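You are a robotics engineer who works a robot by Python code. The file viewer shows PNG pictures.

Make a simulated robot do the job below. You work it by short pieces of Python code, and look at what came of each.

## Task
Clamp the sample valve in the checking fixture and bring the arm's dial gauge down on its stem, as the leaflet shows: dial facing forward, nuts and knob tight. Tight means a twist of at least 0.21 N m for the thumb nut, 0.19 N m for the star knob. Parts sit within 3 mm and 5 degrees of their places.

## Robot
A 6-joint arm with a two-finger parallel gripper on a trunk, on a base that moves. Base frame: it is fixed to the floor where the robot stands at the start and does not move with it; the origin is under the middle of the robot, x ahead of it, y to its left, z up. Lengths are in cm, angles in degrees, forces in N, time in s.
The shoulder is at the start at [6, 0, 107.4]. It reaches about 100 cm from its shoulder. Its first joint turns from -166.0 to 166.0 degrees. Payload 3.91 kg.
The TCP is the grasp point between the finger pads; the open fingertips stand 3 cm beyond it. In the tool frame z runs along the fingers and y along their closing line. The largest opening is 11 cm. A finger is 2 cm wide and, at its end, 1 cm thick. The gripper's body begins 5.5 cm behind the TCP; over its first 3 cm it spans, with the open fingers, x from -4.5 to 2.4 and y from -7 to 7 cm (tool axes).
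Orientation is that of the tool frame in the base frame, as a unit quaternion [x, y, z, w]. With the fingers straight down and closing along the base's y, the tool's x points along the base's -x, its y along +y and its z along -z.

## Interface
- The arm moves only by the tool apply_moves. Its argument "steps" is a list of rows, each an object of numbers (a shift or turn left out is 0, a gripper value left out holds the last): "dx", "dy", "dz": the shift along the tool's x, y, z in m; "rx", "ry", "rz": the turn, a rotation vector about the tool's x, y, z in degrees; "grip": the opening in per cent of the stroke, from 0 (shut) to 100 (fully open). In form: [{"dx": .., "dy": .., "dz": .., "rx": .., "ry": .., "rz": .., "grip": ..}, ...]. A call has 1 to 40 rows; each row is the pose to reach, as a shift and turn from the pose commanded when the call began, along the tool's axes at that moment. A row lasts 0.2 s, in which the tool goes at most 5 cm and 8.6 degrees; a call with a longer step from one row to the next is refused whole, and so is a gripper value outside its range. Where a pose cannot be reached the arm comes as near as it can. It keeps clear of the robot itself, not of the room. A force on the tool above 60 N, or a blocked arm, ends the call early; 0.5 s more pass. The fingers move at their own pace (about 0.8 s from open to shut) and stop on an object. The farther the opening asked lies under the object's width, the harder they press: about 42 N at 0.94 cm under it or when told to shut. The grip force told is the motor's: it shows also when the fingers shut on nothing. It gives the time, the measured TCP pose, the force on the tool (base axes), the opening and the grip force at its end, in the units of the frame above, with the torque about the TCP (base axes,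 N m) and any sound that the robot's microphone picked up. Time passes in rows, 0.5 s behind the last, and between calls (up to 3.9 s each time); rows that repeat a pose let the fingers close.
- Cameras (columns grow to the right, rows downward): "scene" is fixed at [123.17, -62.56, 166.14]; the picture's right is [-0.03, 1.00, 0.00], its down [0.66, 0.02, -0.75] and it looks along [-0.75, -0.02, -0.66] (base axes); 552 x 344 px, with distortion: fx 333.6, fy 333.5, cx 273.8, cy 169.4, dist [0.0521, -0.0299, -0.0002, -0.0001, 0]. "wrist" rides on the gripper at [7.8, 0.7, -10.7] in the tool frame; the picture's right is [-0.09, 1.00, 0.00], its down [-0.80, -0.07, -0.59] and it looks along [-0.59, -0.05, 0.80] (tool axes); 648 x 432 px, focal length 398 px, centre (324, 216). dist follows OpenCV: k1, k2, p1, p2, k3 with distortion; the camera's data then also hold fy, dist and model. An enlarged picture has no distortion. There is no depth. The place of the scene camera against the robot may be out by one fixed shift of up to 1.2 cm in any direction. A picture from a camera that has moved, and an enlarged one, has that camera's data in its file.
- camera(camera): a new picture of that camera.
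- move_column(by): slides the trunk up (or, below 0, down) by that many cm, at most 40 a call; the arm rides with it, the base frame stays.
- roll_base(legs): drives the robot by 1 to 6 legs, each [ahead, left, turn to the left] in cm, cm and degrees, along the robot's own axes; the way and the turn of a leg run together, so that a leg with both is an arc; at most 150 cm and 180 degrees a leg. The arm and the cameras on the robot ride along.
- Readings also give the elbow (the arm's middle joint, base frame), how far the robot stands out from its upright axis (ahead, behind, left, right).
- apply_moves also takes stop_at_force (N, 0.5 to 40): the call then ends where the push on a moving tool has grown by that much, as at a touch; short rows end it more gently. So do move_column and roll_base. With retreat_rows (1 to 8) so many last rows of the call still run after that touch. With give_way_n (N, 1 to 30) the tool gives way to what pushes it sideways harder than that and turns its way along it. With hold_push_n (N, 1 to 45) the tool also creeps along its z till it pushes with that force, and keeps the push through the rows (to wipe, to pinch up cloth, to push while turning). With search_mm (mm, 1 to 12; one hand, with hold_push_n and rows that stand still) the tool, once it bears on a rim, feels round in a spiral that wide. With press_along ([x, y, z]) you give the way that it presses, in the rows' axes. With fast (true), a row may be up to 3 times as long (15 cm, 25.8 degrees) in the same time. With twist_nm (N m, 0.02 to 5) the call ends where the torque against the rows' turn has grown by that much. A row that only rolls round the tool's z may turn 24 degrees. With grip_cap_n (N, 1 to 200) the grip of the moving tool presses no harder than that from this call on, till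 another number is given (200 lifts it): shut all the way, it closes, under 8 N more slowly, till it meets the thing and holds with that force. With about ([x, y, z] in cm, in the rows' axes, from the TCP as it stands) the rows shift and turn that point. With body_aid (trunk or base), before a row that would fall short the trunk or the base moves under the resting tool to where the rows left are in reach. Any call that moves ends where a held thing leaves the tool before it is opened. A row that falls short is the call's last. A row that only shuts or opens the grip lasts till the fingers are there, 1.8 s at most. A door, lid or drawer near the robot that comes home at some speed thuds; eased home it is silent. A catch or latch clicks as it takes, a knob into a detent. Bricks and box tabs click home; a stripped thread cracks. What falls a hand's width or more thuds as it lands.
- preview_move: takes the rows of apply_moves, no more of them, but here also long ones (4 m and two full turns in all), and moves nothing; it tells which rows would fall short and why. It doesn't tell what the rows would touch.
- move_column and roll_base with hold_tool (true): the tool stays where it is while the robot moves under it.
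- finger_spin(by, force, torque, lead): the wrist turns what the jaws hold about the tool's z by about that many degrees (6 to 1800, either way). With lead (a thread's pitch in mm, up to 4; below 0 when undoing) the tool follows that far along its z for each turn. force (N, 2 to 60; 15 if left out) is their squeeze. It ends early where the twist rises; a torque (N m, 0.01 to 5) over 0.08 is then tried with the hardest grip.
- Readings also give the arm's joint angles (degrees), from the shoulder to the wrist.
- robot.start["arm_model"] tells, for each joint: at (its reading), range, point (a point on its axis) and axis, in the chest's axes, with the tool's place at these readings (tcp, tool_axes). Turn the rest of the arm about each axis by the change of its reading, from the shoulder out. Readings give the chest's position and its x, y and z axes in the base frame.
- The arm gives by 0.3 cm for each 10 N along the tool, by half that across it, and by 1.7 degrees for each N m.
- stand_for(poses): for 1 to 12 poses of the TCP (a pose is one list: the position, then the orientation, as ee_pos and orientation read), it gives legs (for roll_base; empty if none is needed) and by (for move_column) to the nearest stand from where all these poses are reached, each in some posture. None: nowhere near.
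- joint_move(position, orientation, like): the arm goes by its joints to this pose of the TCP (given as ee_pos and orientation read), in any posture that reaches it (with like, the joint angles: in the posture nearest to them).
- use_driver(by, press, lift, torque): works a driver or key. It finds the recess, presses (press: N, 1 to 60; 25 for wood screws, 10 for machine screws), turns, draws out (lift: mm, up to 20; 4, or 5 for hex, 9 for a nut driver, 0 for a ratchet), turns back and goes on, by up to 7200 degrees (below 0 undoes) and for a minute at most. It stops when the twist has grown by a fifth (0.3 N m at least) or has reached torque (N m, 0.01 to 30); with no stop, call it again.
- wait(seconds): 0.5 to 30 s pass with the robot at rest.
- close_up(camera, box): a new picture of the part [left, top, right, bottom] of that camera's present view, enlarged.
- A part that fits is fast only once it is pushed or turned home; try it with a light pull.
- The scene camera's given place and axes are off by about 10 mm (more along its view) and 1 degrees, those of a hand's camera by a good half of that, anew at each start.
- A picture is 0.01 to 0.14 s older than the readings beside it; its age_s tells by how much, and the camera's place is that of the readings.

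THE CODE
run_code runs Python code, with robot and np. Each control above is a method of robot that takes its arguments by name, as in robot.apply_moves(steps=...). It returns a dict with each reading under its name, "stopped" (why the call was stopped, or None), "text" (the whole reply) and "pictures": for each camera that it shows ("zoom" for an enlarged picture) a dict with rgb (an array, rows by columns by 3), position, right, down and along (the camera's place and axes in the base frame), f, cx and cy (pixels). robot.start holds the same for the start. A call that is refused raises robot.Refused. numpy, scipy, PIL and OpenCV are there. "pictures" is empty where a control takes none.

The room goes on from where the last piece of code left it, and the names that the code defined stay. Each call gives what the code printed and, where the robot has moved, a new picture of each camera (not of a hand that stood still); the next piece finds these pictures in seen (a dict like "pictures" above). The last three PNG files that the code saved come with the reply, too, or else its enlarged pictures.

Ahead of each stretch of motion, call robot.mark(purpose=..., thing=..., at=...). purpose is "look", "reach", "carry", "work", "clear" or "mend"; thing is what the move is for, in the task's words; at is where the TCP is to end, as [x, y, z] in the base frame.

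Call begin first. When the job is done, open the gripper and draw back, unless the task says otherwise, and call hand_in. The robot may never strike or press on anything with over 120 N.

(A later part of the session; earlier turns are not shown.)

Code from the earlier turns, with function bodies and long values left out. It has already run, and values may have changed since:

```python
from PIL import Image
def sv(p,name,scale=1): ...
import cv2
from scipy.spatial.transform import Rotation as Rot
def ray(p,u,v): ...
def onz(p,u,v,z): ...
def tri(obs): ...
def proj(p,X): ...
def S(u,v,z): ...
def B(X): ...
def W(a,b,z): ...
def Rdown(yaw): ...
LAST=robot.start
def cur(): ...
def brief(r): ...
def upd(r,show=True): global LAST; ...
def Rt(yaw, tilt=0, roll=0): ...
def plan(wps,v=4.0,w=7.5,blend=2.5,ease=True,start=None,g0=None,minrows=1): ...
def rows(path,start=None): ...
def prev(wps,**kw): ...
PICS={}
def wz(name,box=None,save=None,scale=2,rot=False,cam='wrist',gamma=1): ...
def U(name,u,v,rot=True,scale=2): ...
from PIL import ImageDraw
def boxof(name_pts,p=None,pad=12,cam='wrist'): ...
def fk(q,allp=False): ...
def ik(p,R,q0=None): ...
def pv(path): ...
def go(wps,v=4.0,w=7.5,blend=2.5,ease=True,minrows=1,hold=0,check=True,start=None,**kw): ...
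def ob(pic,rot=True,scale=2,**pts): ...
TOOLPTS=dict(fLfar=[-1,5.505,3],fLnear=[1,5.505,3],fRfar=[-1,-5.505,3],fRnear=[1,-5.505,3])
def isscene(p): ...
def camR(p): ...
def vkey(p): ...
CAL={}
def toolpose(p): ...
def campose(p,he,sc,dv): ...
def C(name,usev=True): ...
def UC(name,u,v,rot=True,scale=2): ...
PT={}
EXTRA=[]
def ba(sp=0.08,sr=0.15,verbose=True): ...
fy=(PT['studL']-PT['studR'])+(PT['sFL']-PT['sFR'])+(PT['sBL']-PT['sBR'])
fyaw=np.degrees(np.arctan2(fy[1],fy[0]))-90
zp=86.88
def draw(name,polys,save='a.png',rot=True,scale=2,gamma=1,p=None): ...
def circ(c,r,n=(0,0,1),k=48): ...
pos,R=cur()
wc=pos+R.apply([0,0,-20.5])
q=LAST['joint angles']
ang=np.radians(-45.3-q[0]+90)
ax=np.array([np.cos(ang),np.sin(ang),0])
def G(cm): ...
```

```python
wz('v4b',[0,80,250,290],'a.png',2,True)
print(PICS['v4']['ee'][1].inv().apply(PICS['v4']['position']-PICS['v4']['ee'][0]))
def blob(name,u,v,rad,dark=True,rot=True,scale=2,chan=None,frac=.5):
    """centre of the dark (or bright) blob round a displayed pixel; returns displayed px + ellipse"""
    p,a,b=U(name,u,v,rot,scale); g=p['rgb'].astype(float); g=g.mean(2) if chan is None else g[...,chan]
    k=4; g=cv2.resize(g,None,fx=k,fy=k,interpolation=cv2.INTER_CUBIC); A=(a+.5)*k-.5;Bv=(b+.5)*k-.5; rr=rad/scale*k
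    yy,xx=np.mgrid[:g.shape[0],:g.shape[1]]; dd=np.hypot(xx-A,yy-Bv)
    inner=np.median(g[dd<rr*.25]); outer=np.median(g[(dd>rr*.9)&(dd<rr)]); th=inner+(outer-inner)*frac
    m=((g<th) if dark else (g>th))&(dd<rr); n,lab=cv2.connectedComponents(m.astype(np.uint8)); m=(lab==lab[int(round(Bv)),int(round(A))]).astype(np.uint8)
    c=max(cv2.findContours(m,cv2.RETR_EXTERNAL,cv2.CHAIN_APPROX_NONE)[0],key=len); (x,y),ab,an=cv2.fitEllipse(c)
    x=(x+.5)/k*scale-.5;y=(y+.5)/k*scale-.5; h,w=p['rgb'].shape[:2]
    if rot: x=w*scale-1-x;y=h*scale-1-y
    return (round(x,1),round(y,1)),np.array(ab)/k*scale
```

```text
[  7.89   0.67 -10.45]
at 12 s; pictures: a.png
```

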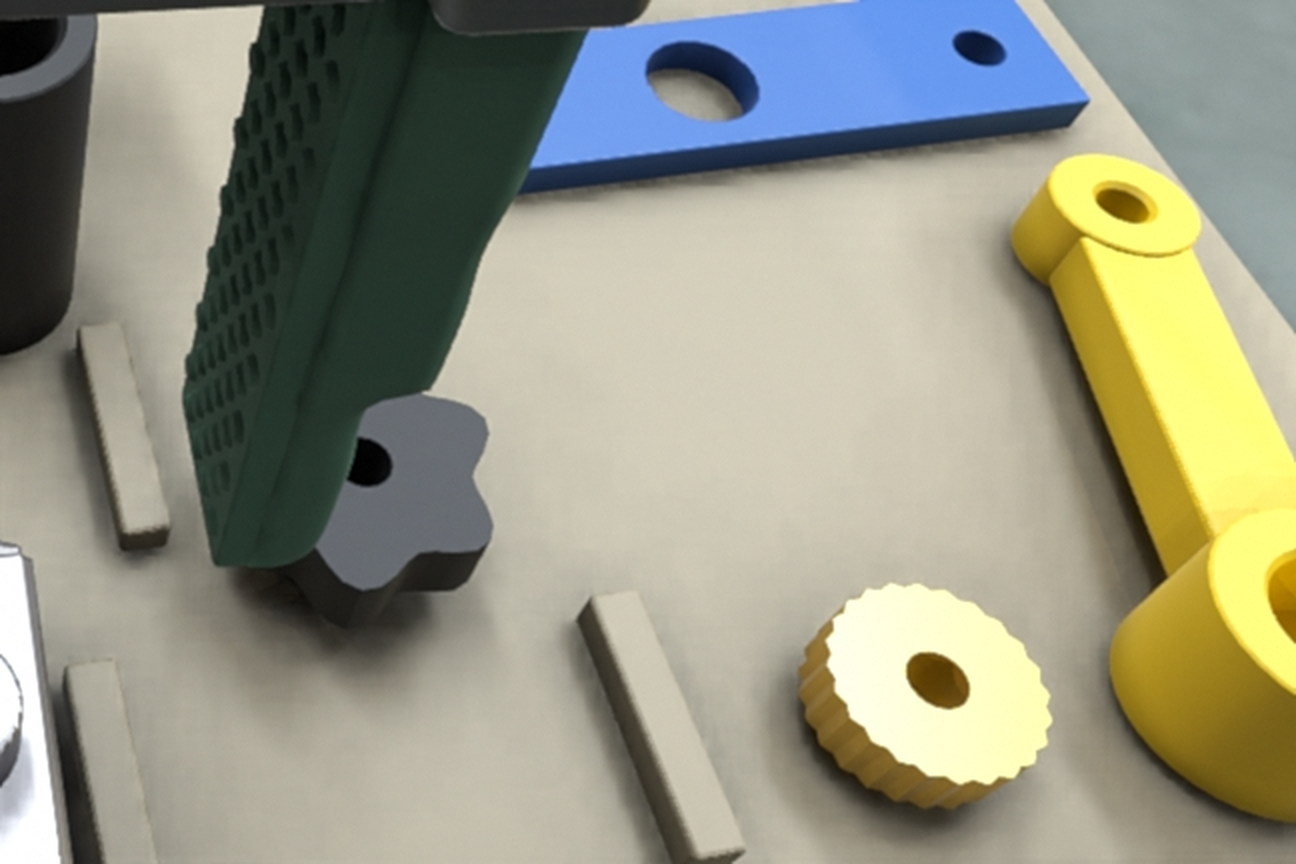

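```python
ob('v4b',strapC=(703,80),strapR=(979,48),armS=(1125,202),nut1=(938,680),knob=(365,462))
ob('v4z',stem=(636,298),knob=(1088,81),gLnear=(409,228),gRnear=(926,191),vFL=(548,597),vFR=(765,581),vBL=(524,195),vBR=(718,181))
ob('tA3',vFL=(378,428),vFR=(603,458),vBL=(318,173),stem=(473,162),knob=(937,232))
TOOLPTS.update(gLnear=[1,4.4/2,3],gRnear=[1,-4.4/2,3])
ba()
zt=(PT['vFL'][2]+PT['vFR'][2]+PT['vBL'][2])/3
f_=onz(*UC('v4z',656,591),zt); b_=onz(*UC('v4z',621,187),zt); print(B(f_),B(b_),B((f_+b_)/2)); d=b_-f_; vyaw=np.degrees(np.arctan2(d[1],d[0])); print(vyaw)
def truetool(name):
    p=PICS[name]; t,R=toolpose(p); dv=CAL['dv'].get(vkey(p),np.zeros(6)); return t+dv[:3],Rot.from_rotvec(dv[3:],degrees=True)*R
def ypr(R):
    return (R*Rot.from_quat([0,1,0,0]).inv()).as_euler('ZYX',degrees=True)*[1,-1,1]
for n in ('W0z','leaf','v1','v2old','v3','v4'):
    t,R=truetool(n); t0,R0=toolpose(PICS[n]); print(n,B(t),ypr(R),'| cam',B(t0),ypr(R0),'| ee',B(PICS[n]['ee'][0]),ypr(PICS[n]['ee'][1]))
```

```text
he [-0.    0.18 -0.31  0.27 -0.28 -0.59] +- [0.07 0.05 0.08 0.14 0.12 0.12]
sc [-0.66 -1.32 -0.28 -0.62 -0.5  -0.23]
 view [ 20.05 -40.06 132.74] [ 0.01 -0.01  0.03 -0.01 -0.1   0.02]
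 view [ 29.78 -30.82 127.71] [ 0.    0.   -0.   -0.01  0.04  0.05]
 view [ 31.16 -30.95 125.85] [ 0.02  0.12 -0.03  0.08  0.02  0.  ]
 view [ 40.19 -31.37 115.49] [-0.03 -0.13  0.01 -0.04  0.01  0.02]
 view [ 23.27   4.86 127.88] [-0.03 -0.01 -0.03  0.01  0.03 -0.08]
 view [ 67.04 -11.09 108.63] [ 0.04  0.03  0.02  0.06  0.01 -0.06]
armB [ 73.5  -31.23  88.59] [0.09 0.11 0.14]
armS [ 81.63 -33.64  87.24] [0.1  0.12 0.15]
gtop [ 88.71 -14.66  95.74] [0.12 0.13 0.16]
knob [ 78.27 -18.83  88.07] [0.1  0.11 0.15]
nut1 [ 74.   -25.99  87.36] [0.09 0.1  0.14]
nut2 [ 90.95 -25.78  87.31] [0.12 0.14 0.17]
pin [ 54.87 -32.17  95.12] [0.07 0.09 0.13]
post [ 58.32 -33.51  97.48] [0.07 0.09 0.12]
sBL [ 60.26 -26.37  87.09] [0.09 0.1  0.14]
sBR [ 60.01 -40.77  87.08] [0.08 0.11 0.15]
sFL [ 46.67 -26.13  87.12] [0.08 0.09 0.14]
sFR [ 46.41 -40.52  87.08] [0.07 0.11 0.17]
sleeve [ 83.9  -14.12  92.28] [0.11 0.12 0.16]
stem [ 74.72 -12.    91.21] [0.09 0.1  0.14]
strapC [ 86.06 -28.17  86.58] [0.11 0.13 0.16]
strapL [ 86.11 -22.59  86.58] [0.11 0.13 0.16]
strapR [ 86.05 -33.77  86.58] [0.11 0.13 0.16]
studL [ 49.92 -27.78  92.67] [0.08 0.09 0.13]
studR [ 49.74 -38.98  92.59] [0.07 0.1  0.15]
vBL [ 77.2  -10.99  89.1 ] [0.1  0.1  0.15]
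vFL [ 72.39 -10.67  89.  ] [0.09 0.1  0.14]
vFR [ 72.17 -13.08  89.  ] [0.09 0.1  0.14]
rms 0.4104703081950653
[ 72.25 -11.86  89.03] [ 77.16 -12.2   89.03] [ 74.71 -12.03  89.03]
-49.04784839246855
W0z [ 26.13 -34.97 122.19] [-0.03  0.14 -0.01] | cam [ 26.12 -34.97 122.16] [-0.05  0.05 -0.  ] | ee [ 26.16 -34.95 122.22] [-0.11 -0.    0.  ]
leaf [ 35.33   7.21 123.04] [-30.92  31.93   0.2 ] | cam [ 35.35   7.24 123.07] [-30.84  31.96   0.2 ] | ee [ 35.24   7.21 122.95] [-30.8   31.99   0.15]
v1 [ 39.96 -37.75 122.91] [-76.16  32.02   0.16] | cam [ 39.96 -37.75 122.91] [-76.24  32.02   0.21] | ee [ 39.94 -37.61 123.  ] [-76.28  32.04   0.2 ]
v2old [ 41.31 -36.76 119.88] [-70.45  26.4   -1.43] | cam [ 41.38 -36.86 119.91] [-70.45  26.48  -1.44] | ee [ 41.17 -36.72 119.79] [-70.51  26.48  -1.42]
v3 [ 48.19 -32.09 104.94] [-44.54   0.24   0.05] | cam [ 48.12 -31.97 104.93] [-44.56   0.21   0.09] | ee [ 48.12 -31.97 104.93] [-44.56   0.21   0.09]
v4 [ 74.82 -12.28  98.03] [-49.34  -0.24   0.2 ] | cam [ 74.82 -12.33  98.01] [-49.29  -0.19   0.16] | ee [ 74.82 -12.3   98.14] [-49.29  -0.25   0.26]
at 12 s; pictures: none, as the robot has not moved
```

```python
def run(path,start=None,check=True,**kw):
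    st=rows(path,start)
    if check:
        t=robot.preview_move(steps=st)['text']
        if not t.startswith('every row'): raise RuntimeError(t)
    return upd(robot.apply_moves(steps=st,**kw))
st=truetool('v4'); Pg=W(74.71,-12.02,90.6); Rg=Rt(-49.05)
path=plan([(Pg+[0,0,4.5],Rg),(Pg,Rg)],v=2.5,start=st)
path+=[(Pg,Rg,0)]
robot.mark(purpose='reach',thing='sample valve',at=list(Pg))
r=run(path,st)
wz('v5',None,'a.png',2,True)
wz('v5z',[200,70,450,300],'b.png',2,True)
```

```text
time_s=14.3; ee_pos=[44.43, -61.15, 90.69]; orientation=[0.415, 0.91, -0.001, 0.0]; contact_force=[-2.6, -0.7, 2.1]; wrist_torque=[-0.01, 0.01, -0.01]; grip_width=2.76; finger_force=42.5; joint angles=[-12.6, 54.5, 0.0, 71.3, -0.2, 54.2, 16.4]; stopped=None
   bench [ 74.66 -11.82  90.69]
    joints allow a turn about the tool's z of: [150.0, -190.0]
at 14 s; pictures: scene, wrist, a.png, b.png
```

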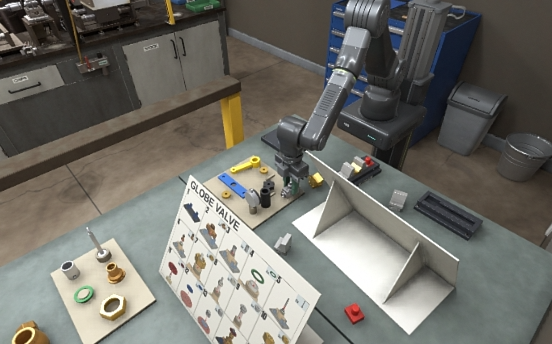

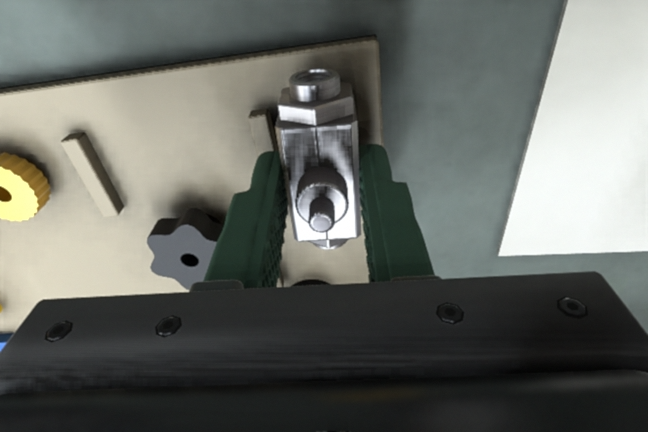

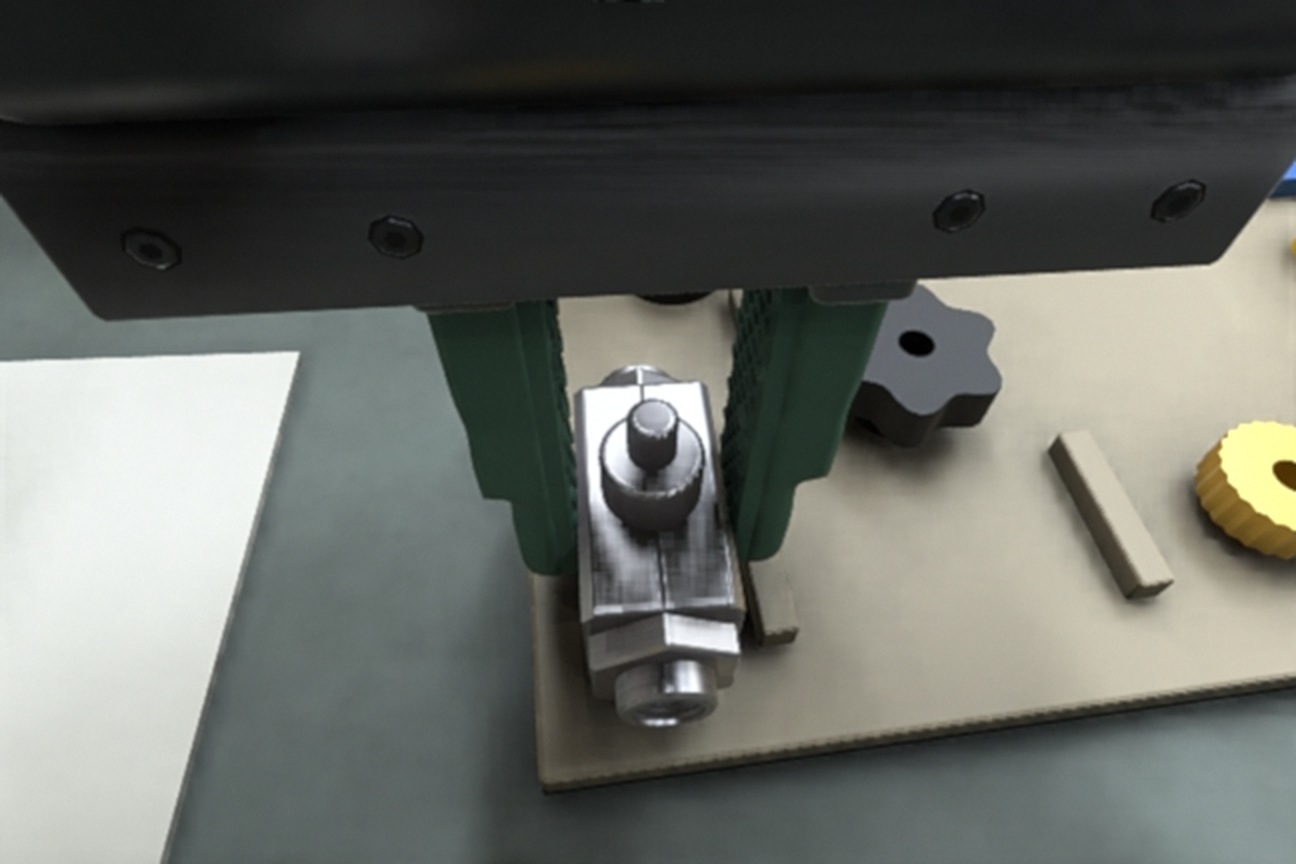

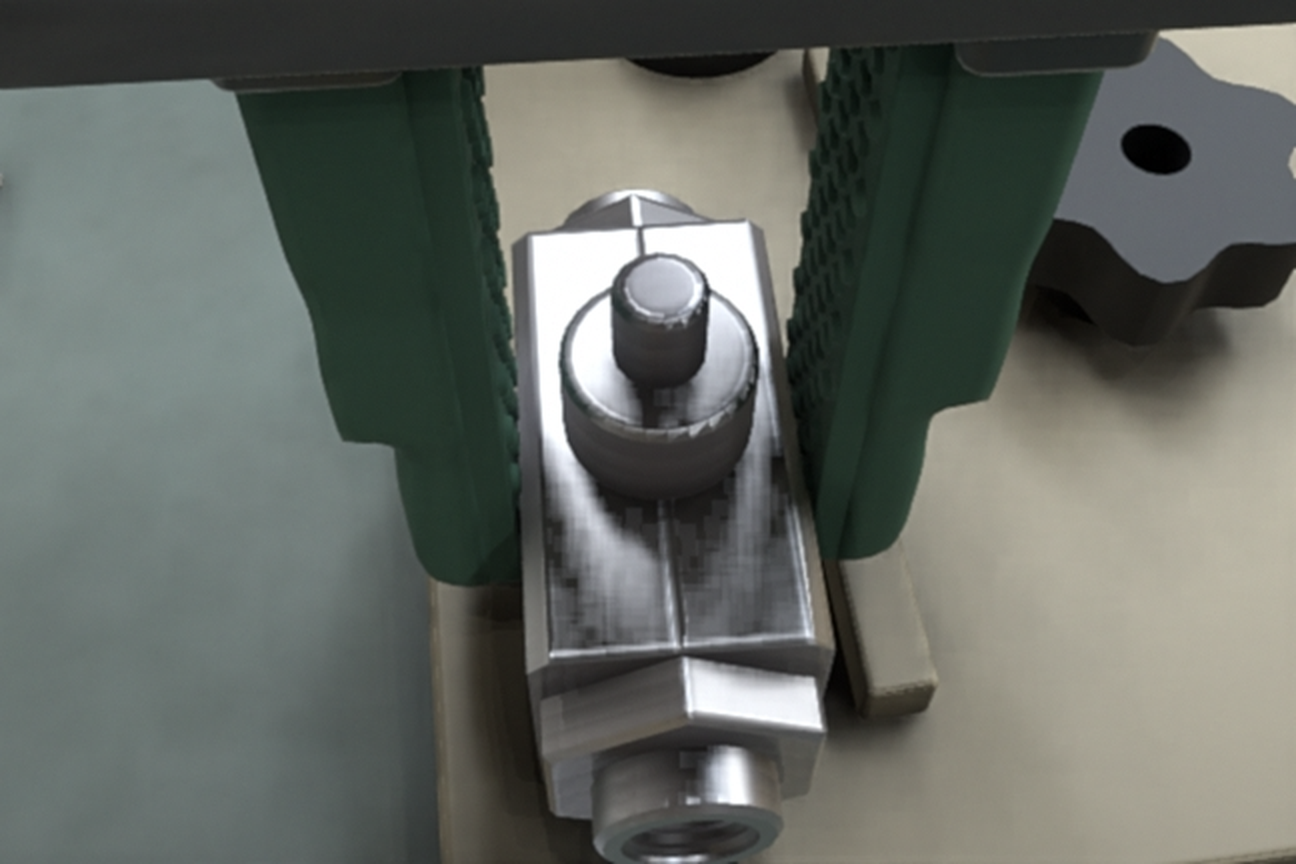

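```python
ob('v5z',knob=(1156,149))
ba(verbose=False)
st=truetool('v5'); print('tool',B(st[0]),ypr(st[1]))
def intool(X,st): return st[1].inv().apply(X-st[0])
print('stem',intool(onz(*UC('v5z',660,287),PT['stem'][2]),st))
for uv in ((683,646),(642,227)): print(intool(onz(*UC('v5z',*uv),89.03),st))
fy=(PT['studL']-PT['studR'])+(PT['sFL']-PT['sFR'])+(PT['sBL']-PT['sBR']); fyaw=np.degrees(np.arctan2(fy[1],fy[0]))-90
FC=(PT['studL']+PT['studR'])/2; print(fyaw,B(FC))
Pp=np.r_[FC[:2],94.2]; Rp=Rt(fyaw+90)
robot.mark(purpose='carry',thing='sample valve',at=list(np.r_[FC[:2],91.5]))
path=plan([(st[0]+[0,0,5],st[1]),(W(66,-15,100),Rt(-25)),(W(52,-25,101),Rt(28)),(np.r_[FC[:2],100],Rp),(Pp,Rp)],start=st,blend=4)
r=run(path,st)
wz('v6',None,'a.png',2,True)
```

```text
tool [ 74.66 -11.91  90.82] [-49.14  -0.09  -0.16]
stem [-0.09  0.   -0.37]
[ 2.35 -0.02  1.79]
[-2.57 -0.04  1.79]
-45.94754490266569 [ 49.85 -33.36  92.59]
time_s=18.7; ee_pos=[11.76, -58.73, 94.09]; orientation=[-0.372, 0.928, 0.001, -0.001]; contact_force=[0.0, -0.7, -4.5]; wrist_torque=[-0.01, -0.04, -0.02]; grip_width=2.76; finger_force=41.8; joint angles=[14.0, 32.4, 0.0, 110.5, -0.1, 36.9, -103.1]; stopped=None
   bench [ 49.84 -33.21  94.09]
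    joints allow a turn about the tool's z of: [270.0, -70.0]
at 19 s; pictures: scene, wrist, a.png
```

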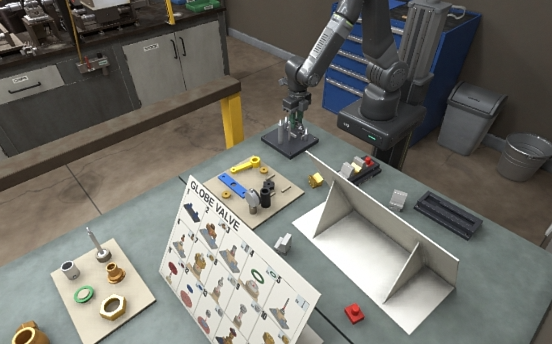

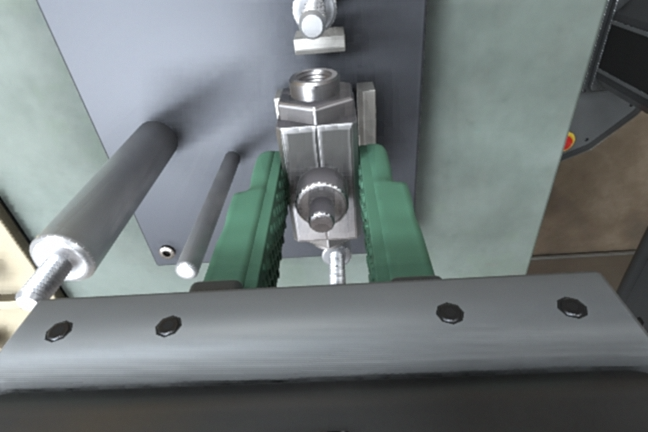

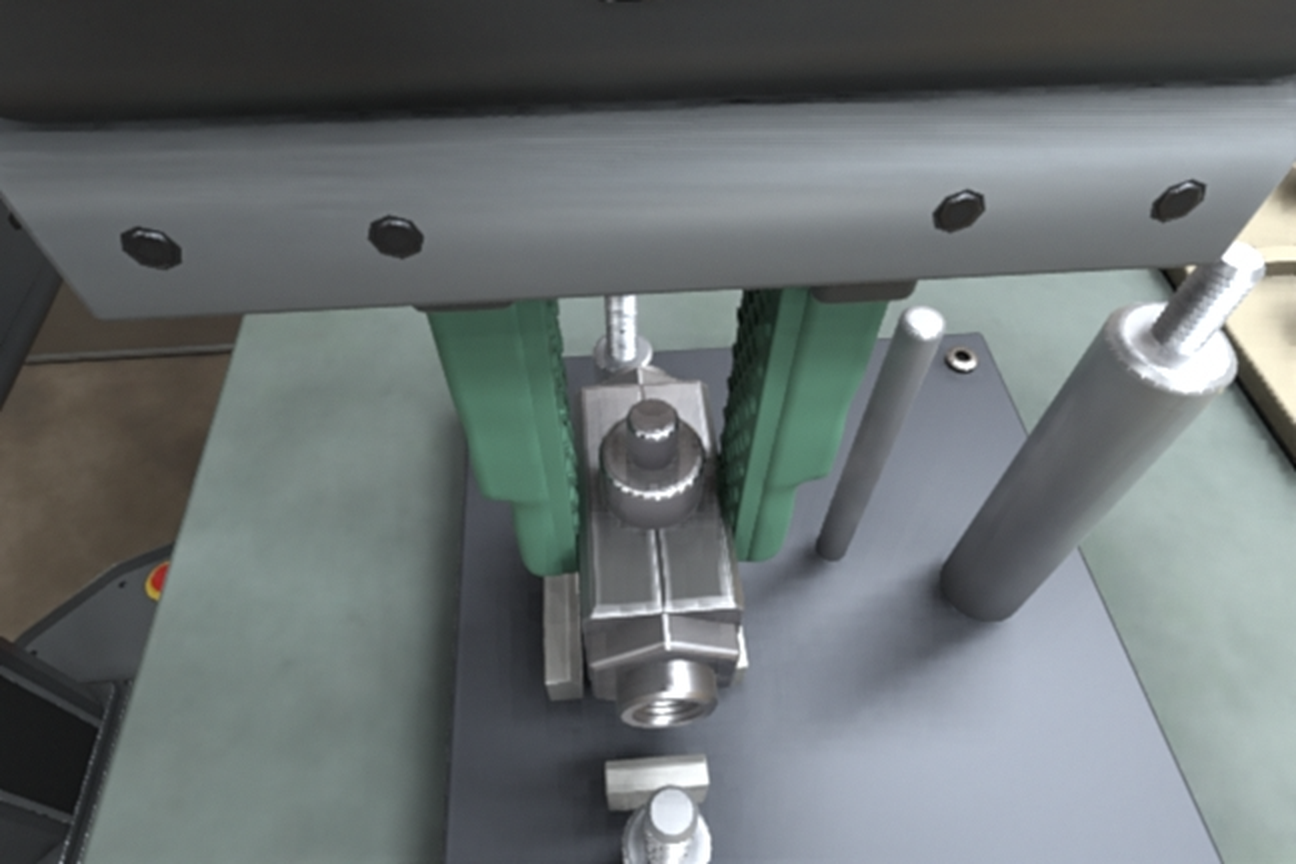

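```python
wz('v6a',[260,0,395,110],'a.png',2,True)
wz('v6b',[0,200,220,320],'b.png',2,True)
```

```text
at 19 s; pictures: a.png, b.png
```

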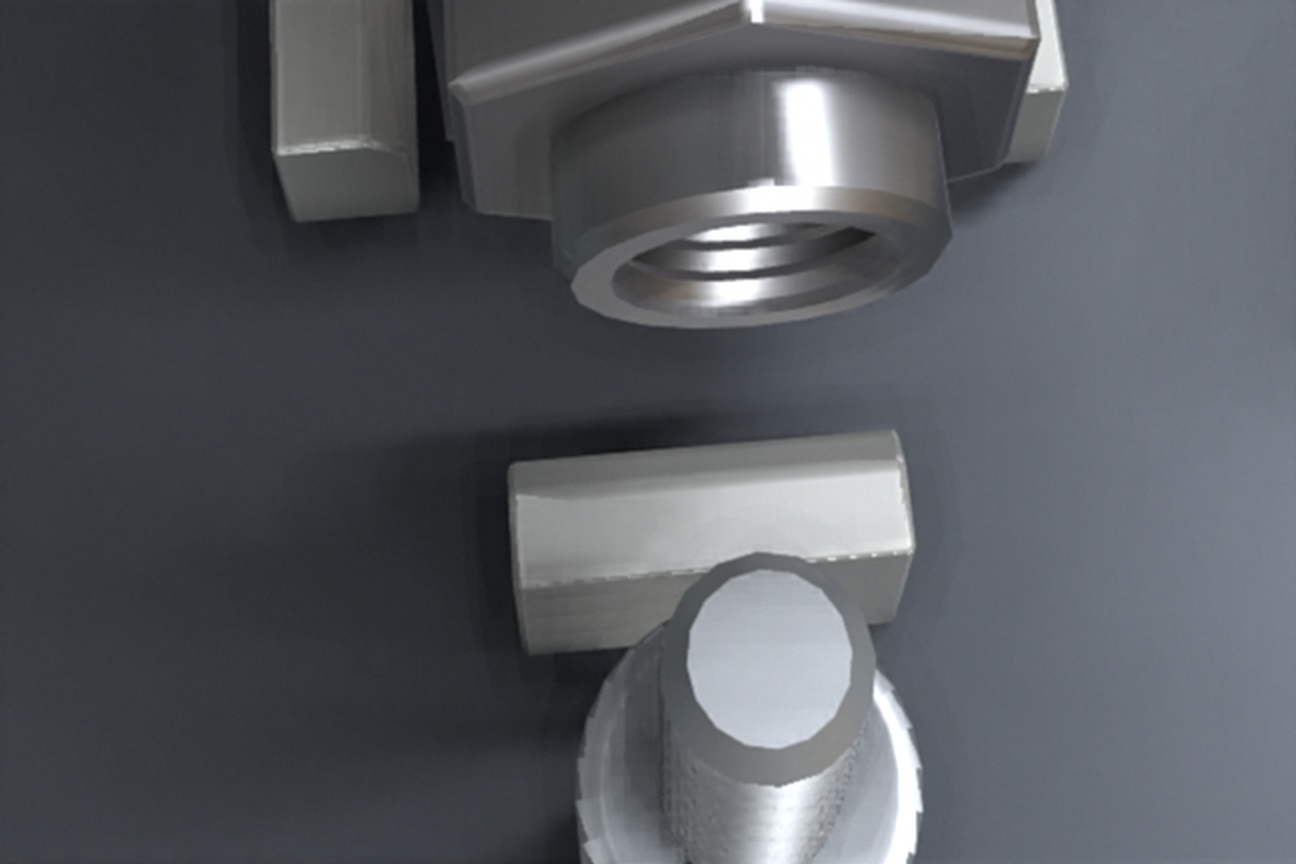

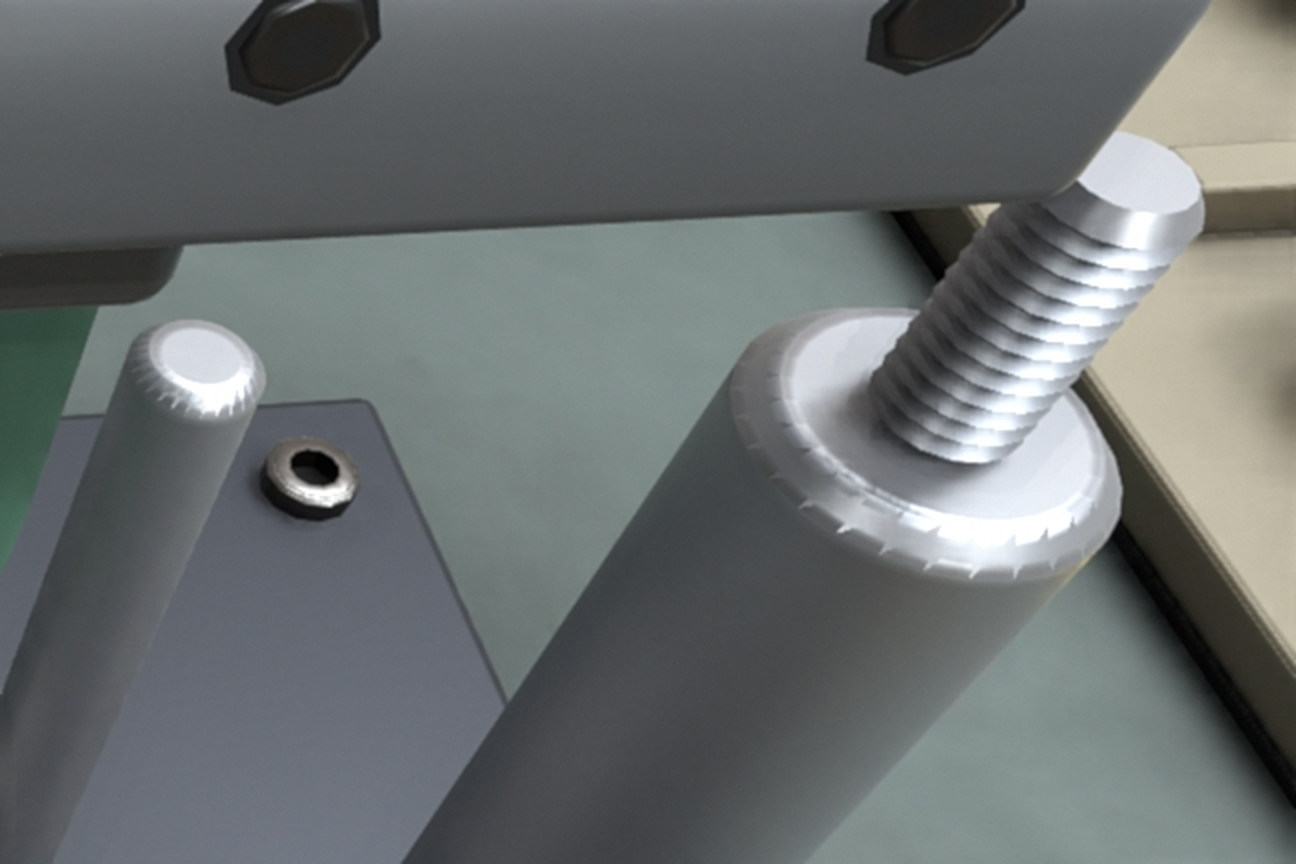

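```python
ob('v6a',studR=(769,659),fwR=(298,221),rwF=(530,654),rwB=(889,622))
ob('v6b',pin=(198,354),sBL=(315,466),post=(1134,172))
ob('v3a',fwR=(445,558),rwF=(670,420))
EXTRA[:]=[lambda P:[(P['studL'][2]-P['studR'][2])/.01,(P['sFL'][2]-P['sFR'][2])/.01,(P['sBL'][2]-P['sBR'][2])/.01,(P['sFL'][2]-P['sBL'][2])/.01,(P['strapL'][2]-P['strapR'][2])/.01,(P['nut1'][2]-P['nut2'][2])/.01]]
ba()
st=truetool('v6'); print('tool',B(st[0]),ypr(st[1]), 'cam',B(toolpose(PICS['v6'])[0]),ypr(toolpose(PICS['v6'])[1]))
fy=(PT['studL']-PT['studR'])+(PT['sFL']-PT['sFR'])+(PT['sBL']-PT['sBR']); fyaw=np.degrees(np.arctan2(fy[1],fy[0]))-90
FC=(PT['studL']+PT['studR'])/2; print(fyaw,B(FC))
st5=truetool('v5')
vs=intool(onz(*UC('v5z',660,287),PT['stem'][2]),st5); print('stem in tool',vs)
zt=(PT['vFL'][2]+PT['vFR'][2]+PT['vBL'][2])/3
for uv in ((683,646),(642,227)): print(intool(onz(*UC('v5z',*uv),zt),st5))
```

```text
he [ 0.07  0.15 -0.37  0.19 -0.19 -0.57] +- [0.05 0.04 0.08 0.1  0.1  0.1 ]
sc [-0.56 -1.31 -0.32 -0.63 -0.44 -0.27]
 view [ 20.05 -40.06 132.74] [ 0.01  0.01  0.01 -0.01 -0.07  0.05]
 view [ 29.78 -30.82 127.71] [-0.   -0.   -0.01  0.    0.03  0.03]
 view [ 31.16 -30.95 125.85] [ 0.01  0.12 -0.04  0.08  0.01 -0.01]
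 view [ 49.07 -41.13 104.64] [ 0.03 -0.06  0.04  0.02  0.05  0.02]
 view [ 40.19 -31.37 115.49] [-0.02 -0.09 -0.   -0.07  0.    0.03]
 view [ 23.27   4.86 127.88] [-0.03  0.01 -0.03 -0.01  0.04 -0.08]
 view [ 67.04 -11.09 108.63] [ 0.09  0.05  0.02  0.05 -0.01 -0.06]
 view [ 66.9  -10.59 101.41] [-0.07 -0.02  0.01 -0.01  0.01 -0.03]
armB [ 73.48 -31.17  88.65] [0.07 0.08 0.11]
armS [ 81.63 -33.57  87.32] [0.08 0.09 0.11]
fwR [ 47.59 -35.29  86.84] [0.05 0.06 0.12]
gtop [ 88.72 -14.6   95.81] [0.1  0.11 0.11]
knob [ 78.27 -18.77  88.13] [0.07 0.08 0.11]
nut1 [ 74.   -25.93  87.41] [0.07 0.08 0.11]
nut2 [ 90.94 -25.7   87.4 ] [0.09 0.11 0.11]
pin [ 54.79 -32.12  95.2 ] [0.06 0.06 0.1 ]
post [ 58.29 -33.48  97.51] [0.06 0.06 0.09]
rwF [ 48.75 -37.72  86.85] [0.05 0.06 0.13]
sBL [ 60.23 -26.32  87.15] [0.06 0.06 0.1 ]
sBR [ 59.98 -40.72  87.15] [0.06 0.07 0.1 ]
sFL [ 46.62 -26.08  87.15] [0.06 0.06 0.1 ]
sFR [ 46.37 -40.48  87.15] [0.06 0.07 0.1 ]
sleeve [ 83.91 -14.06  92.34] [0.09 0.1  0.11]
stem [ 74.71 -11.95  91.27] [0.07 0.08 0.1 ]
strapC [ 86.05 -28.1   86.66] [0.08 0.1  0.11]
strapL [ 86.1  -22.52  86.66] [0.09 0.1  0.11]
strapR [ 86.05 -33.7   86.66] [0.09 0.1  0.11]
studL [ 49.88 -27.74  92.67] [0.06 0.06 0.1 ]
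studR [ 49.69 -38.93  92.67] [0.05 0.06 0.1 ]
vBL [ 77.2  -10.93  89.16] [0.08 0.09 0.12]
vFL [ 72.38 -10.62  89.05] [0.07 0.08 0.11]
vFR [ 72.16 -13.03  89.05] [0.07 0.08 0.11]
rms 0.44679754645760533
  big ('v3z', 'fRfar') [1.5 1.4]
tool [ 50.   -33.31  94.07] [43.79 -0.18 -0.05] cam [ 49.93 -33.3   94.03] [43.77 -0.16 -0.1 ]
-46.00703073736598 [ 49.79 -33.33  92.67]
stem in tool [-0.04 -0.01 -0.44]
[ 2.39 -0.03  1.74]
[-2.53 -0.05  1.73]
at 19 s; pictures: none, as the robot has not moved
```

```python
Rp=Rt(fyaw+90); Pp=np.r_[FC[:2],0]-Rp.apply([-0.06,-0.03,0]); 
def at(P,z): return np.r_[P[:2],z]
path=[(at(Pp,z),Rp,None) for z in (93.6,93.1,92.7,92.3,92.0,91.8,91.6,91.45,91.3)]
robot.mark(purpose='carry',thing='sample valve',at=list(at(Pp,91.6)))
r=run(path,st,stop_at_force=7)
wz('v7',None,'a.png',2,True)
wz('fx',[245,105,337,163],'b.png',2,False,cam='scene')
```

```text
time_s=20.9; ee_pos=[11.66, -58.67, 91.66]; orientation=[-0.375, 0.927, -0.001, 0.0]; contact_force=[3.2, -1.1, -4.3]; wrist_torque=[-0.04, -0.06, -0.05]; grip_width=2.76; finger_force=41.9; joint angles=[14.3, 35.6, 0.0, 111.5, 0.1, 32.7, -103.9]; stopped=stopped in row 8: the force on the tool changed by as much as was asked; the commanded pose now lies on the row's line, as far along as the tool got
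   bench [ 49.73 -33.24  91.66]
    joints allow a turn about the tool's z of: [270.0, -60.0] | stopped in row 8: the force on the tool changed by as much as was asked; the commanded pose now lies on the row's line, as far along as the tool got
at 21 s; pictures: scene, wrist, a.png, b.png
```

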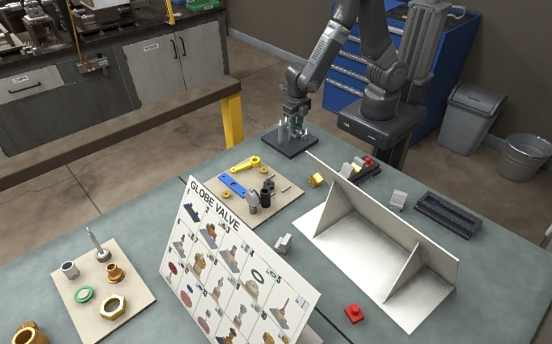

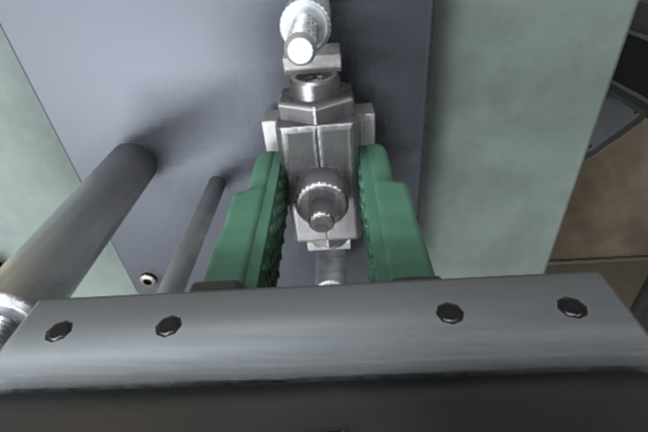

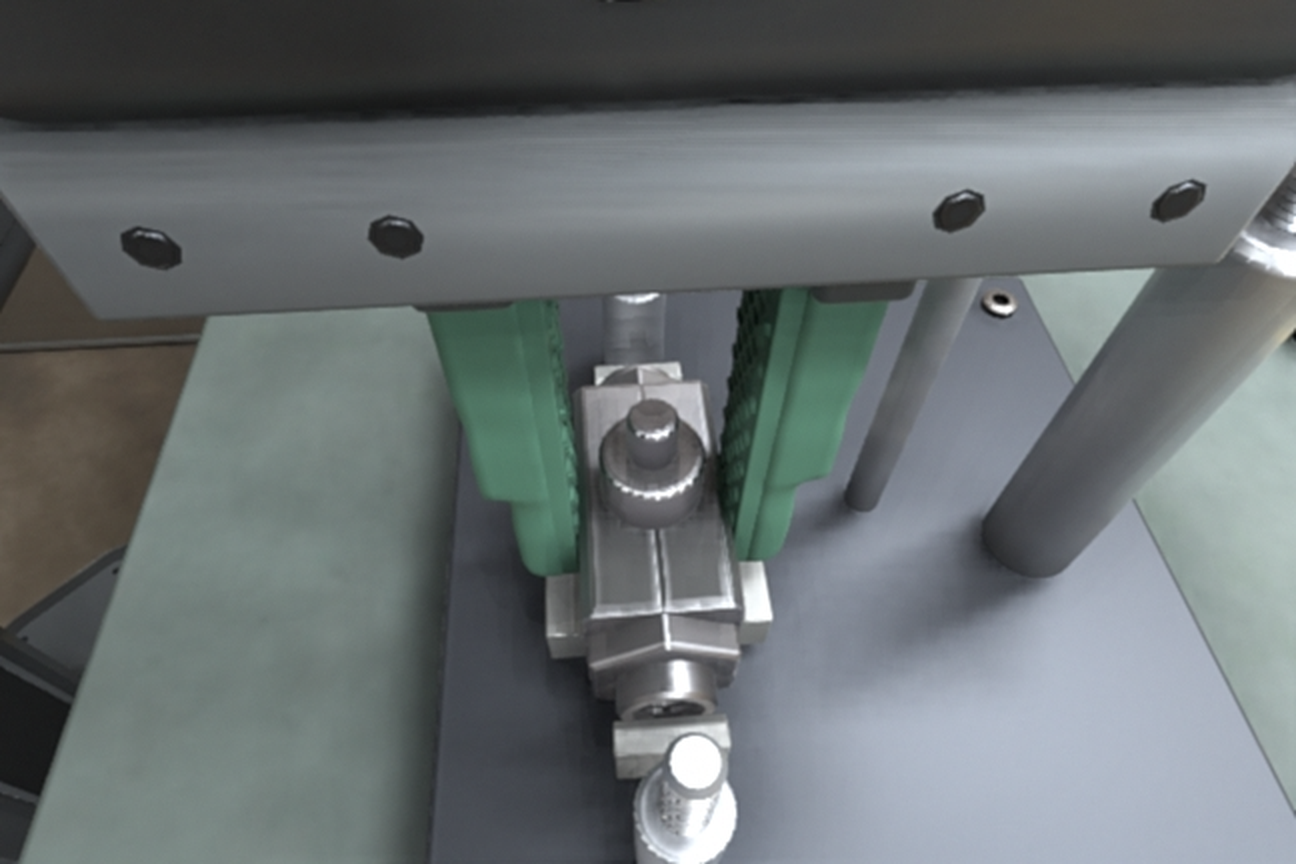

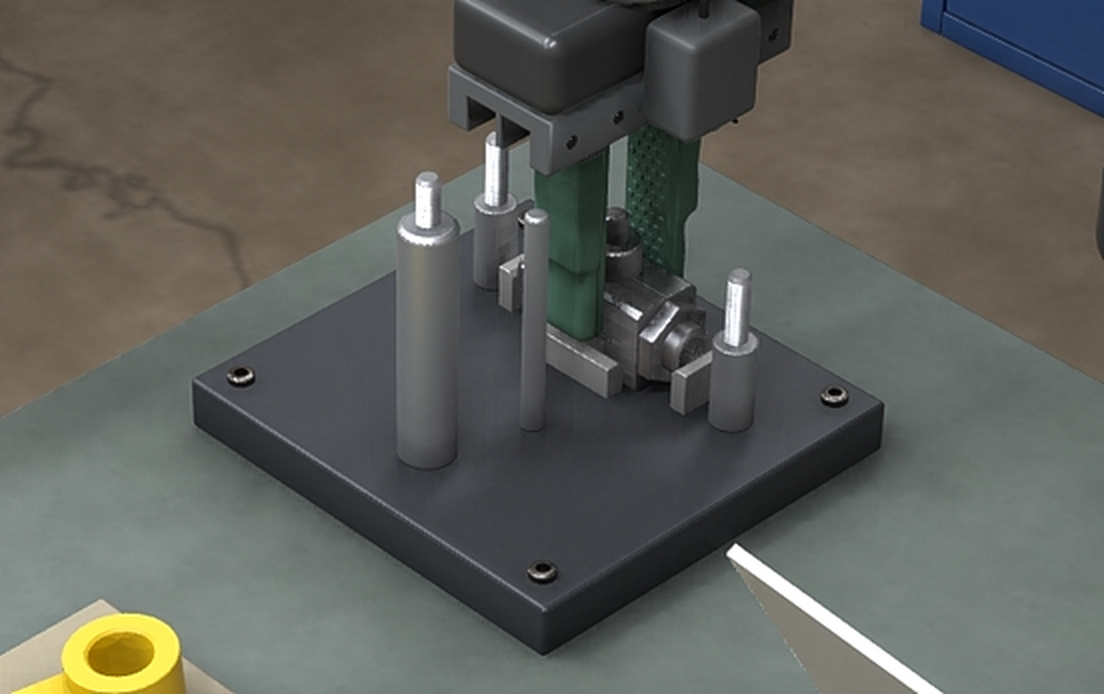

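```python
def est():
    # present tool pose: mean of the reading and of the camera's pose
    p=robot.camera(camera='wrist')['pictures']['wrist']; k=vkey(p)
    t,R=toolpose(p)
    if k in CAL['dv']:
        dv=CAL['dv'][k]; return t+dv[:3],Rot.from_rotvec(dv[3:],degrees=True)*R
    t2,R2=cur(); return (t+t2)/2,Rot.concatenate([R,R2]).mean()
st=est()
robot.mark(purpose='clear',thing='sample valve',at=list(at(st[0],97)))
path=[(st[0],st[1],G(4.5))]
r=run(path,st)
d=PT['strapL']-PT['strapR']; syaw=np.degrees(np.arctan2(d[1],d[0])); SC=(PT['strapL']+PT['strapR']+PT['strapC'])/3; print(syaw,B(SC))
robot.mark(purpose='reach',thing='clamp strap',at=list(at(SC,89.2)))
path=plan([(at(st[0],103),st[1]),(W(66,-31,103),None),(at(SC,99),Rt(syaw)),(at(SC,94.5),None)],start=st,blend=3)
r=run(path,st)
wz('v8',None,'a.png',2,True)
wz('fx',[245,105,337,163],'b.png',2,False,cam='scene')
```

```text
time_s=21.6; ee_pos=[11.54, -58.57, 91.69]; orientation=[-0.375, 0.927, -0.001, 0.0]; contact_force=[0.0, -0.1, -0.1]; wrist_torque=[-0.01, -0.04, -0.03]; grip_width=4.45; finger_force=0.1; joint angles=[14.3, 35.6, 0.0, 111.7, 0.1, 32.6, -103.9]; stopped=None
   bench [ 49.58 -33.26  91.69]
    mean force: [0.58, -0.65, -0.79] | joints allow a turn about the tool's z of: [270.0, -60.0]
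44.7448138115266 [ 86.07 -28.1   86.66]
time_s=24.9; ee_pos=[40.85, -80.74, 94.43]; orientation=[-0.379, 0.925, 0.002, 0.003]; contact_force=[0.6, 0.4, 0.7]; wrist_torque=[0.03, 0.01, -0.01]; grip_width=4.45; finger_force=0.0; joint angles=[2.8, 65.3, 0.0, 40.6, 0.4, 74.0, -93.0]; stopped=None
   bench [ 85.98 -28.21  94.43]
    joints allow a turn about the tool's z of: [260.0, -80.0]
at 25 s; pictures: scene, wrist, a.png, b.png
```

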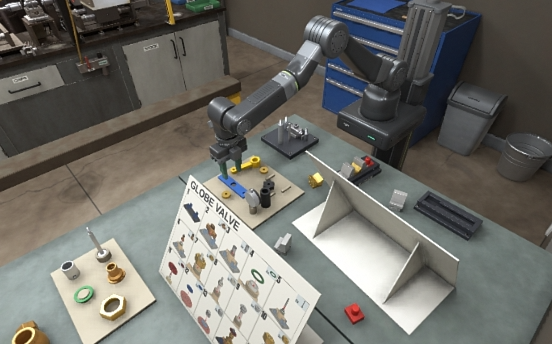

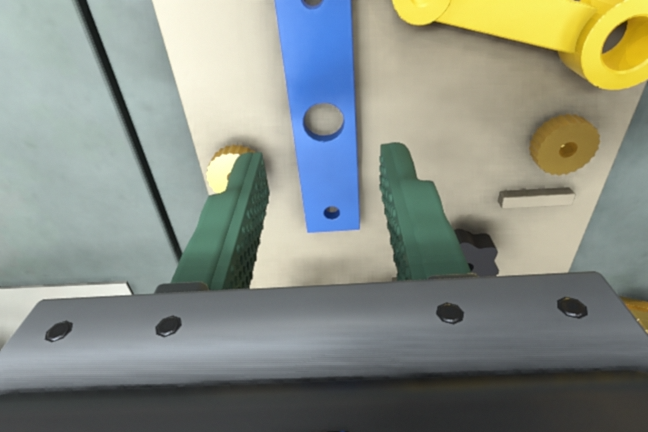

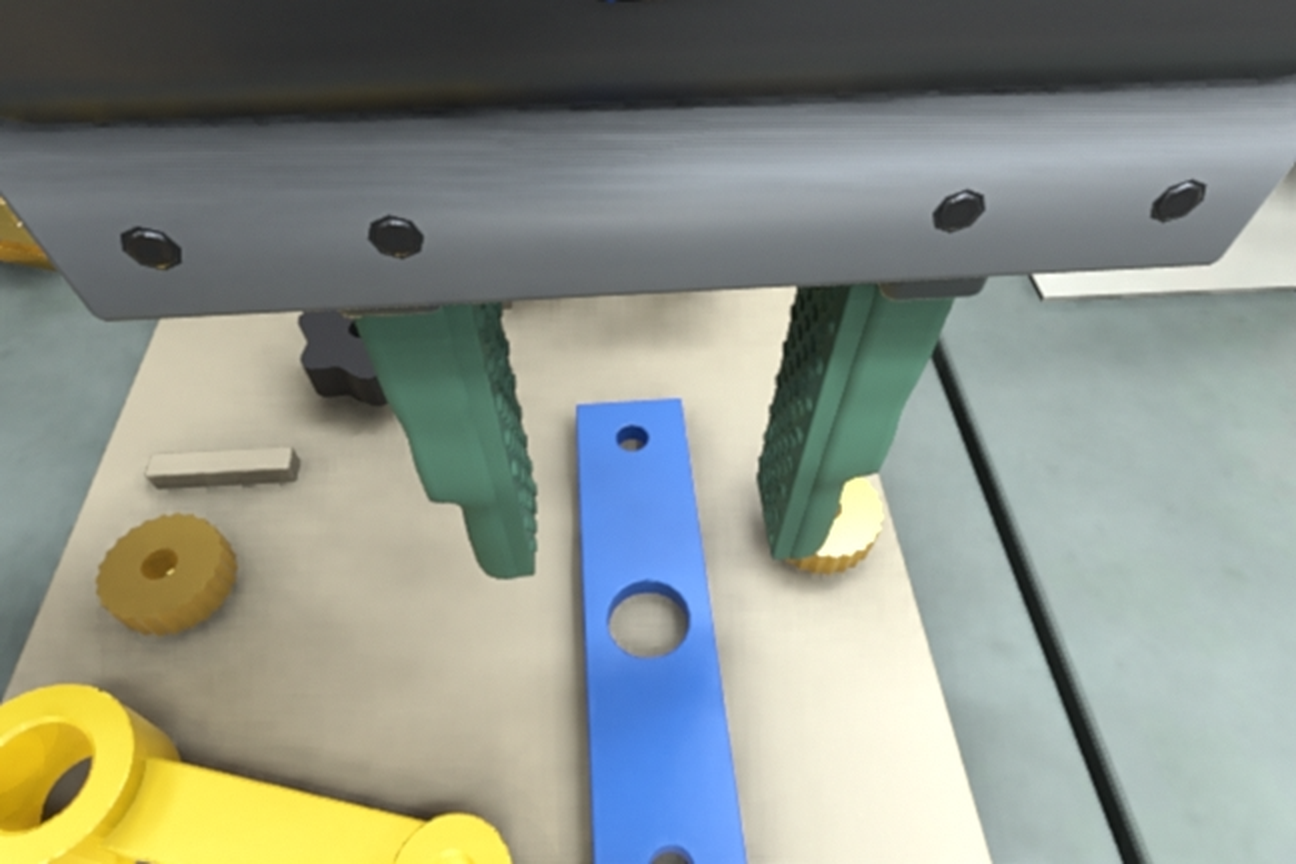

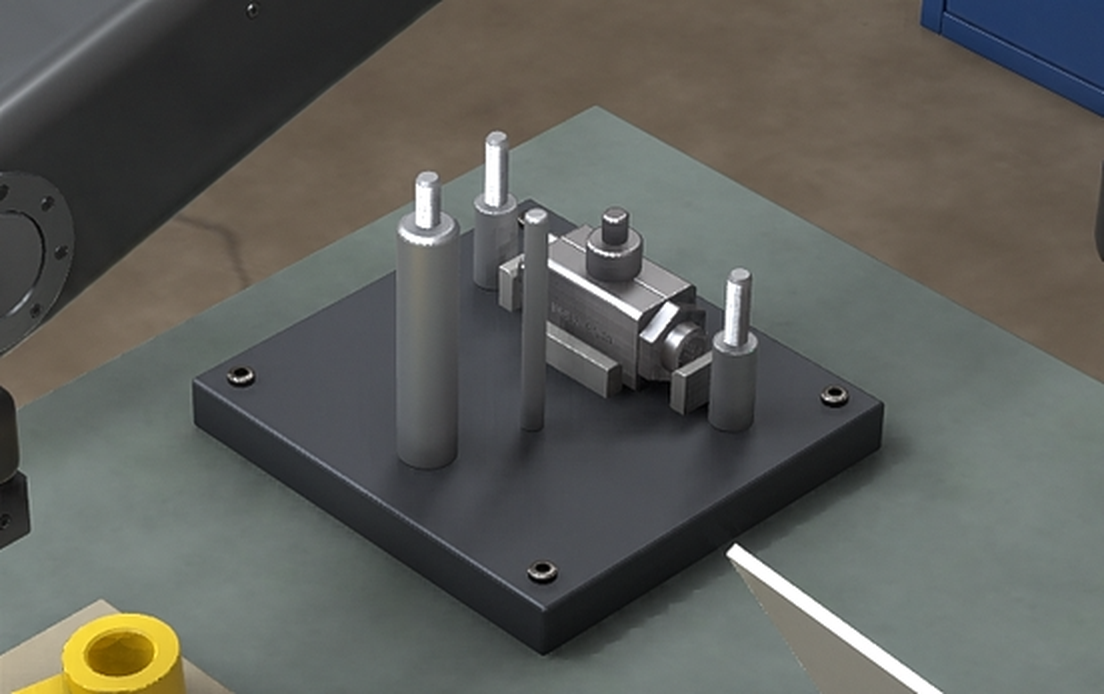

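```python
wz('v8a',[225,95,435,240],'a.png',2,True)
wz('v8b',[480,0,648,190],'b.png',2,True)
```

```text
at 25 s; pictures: a.png, b.png
```

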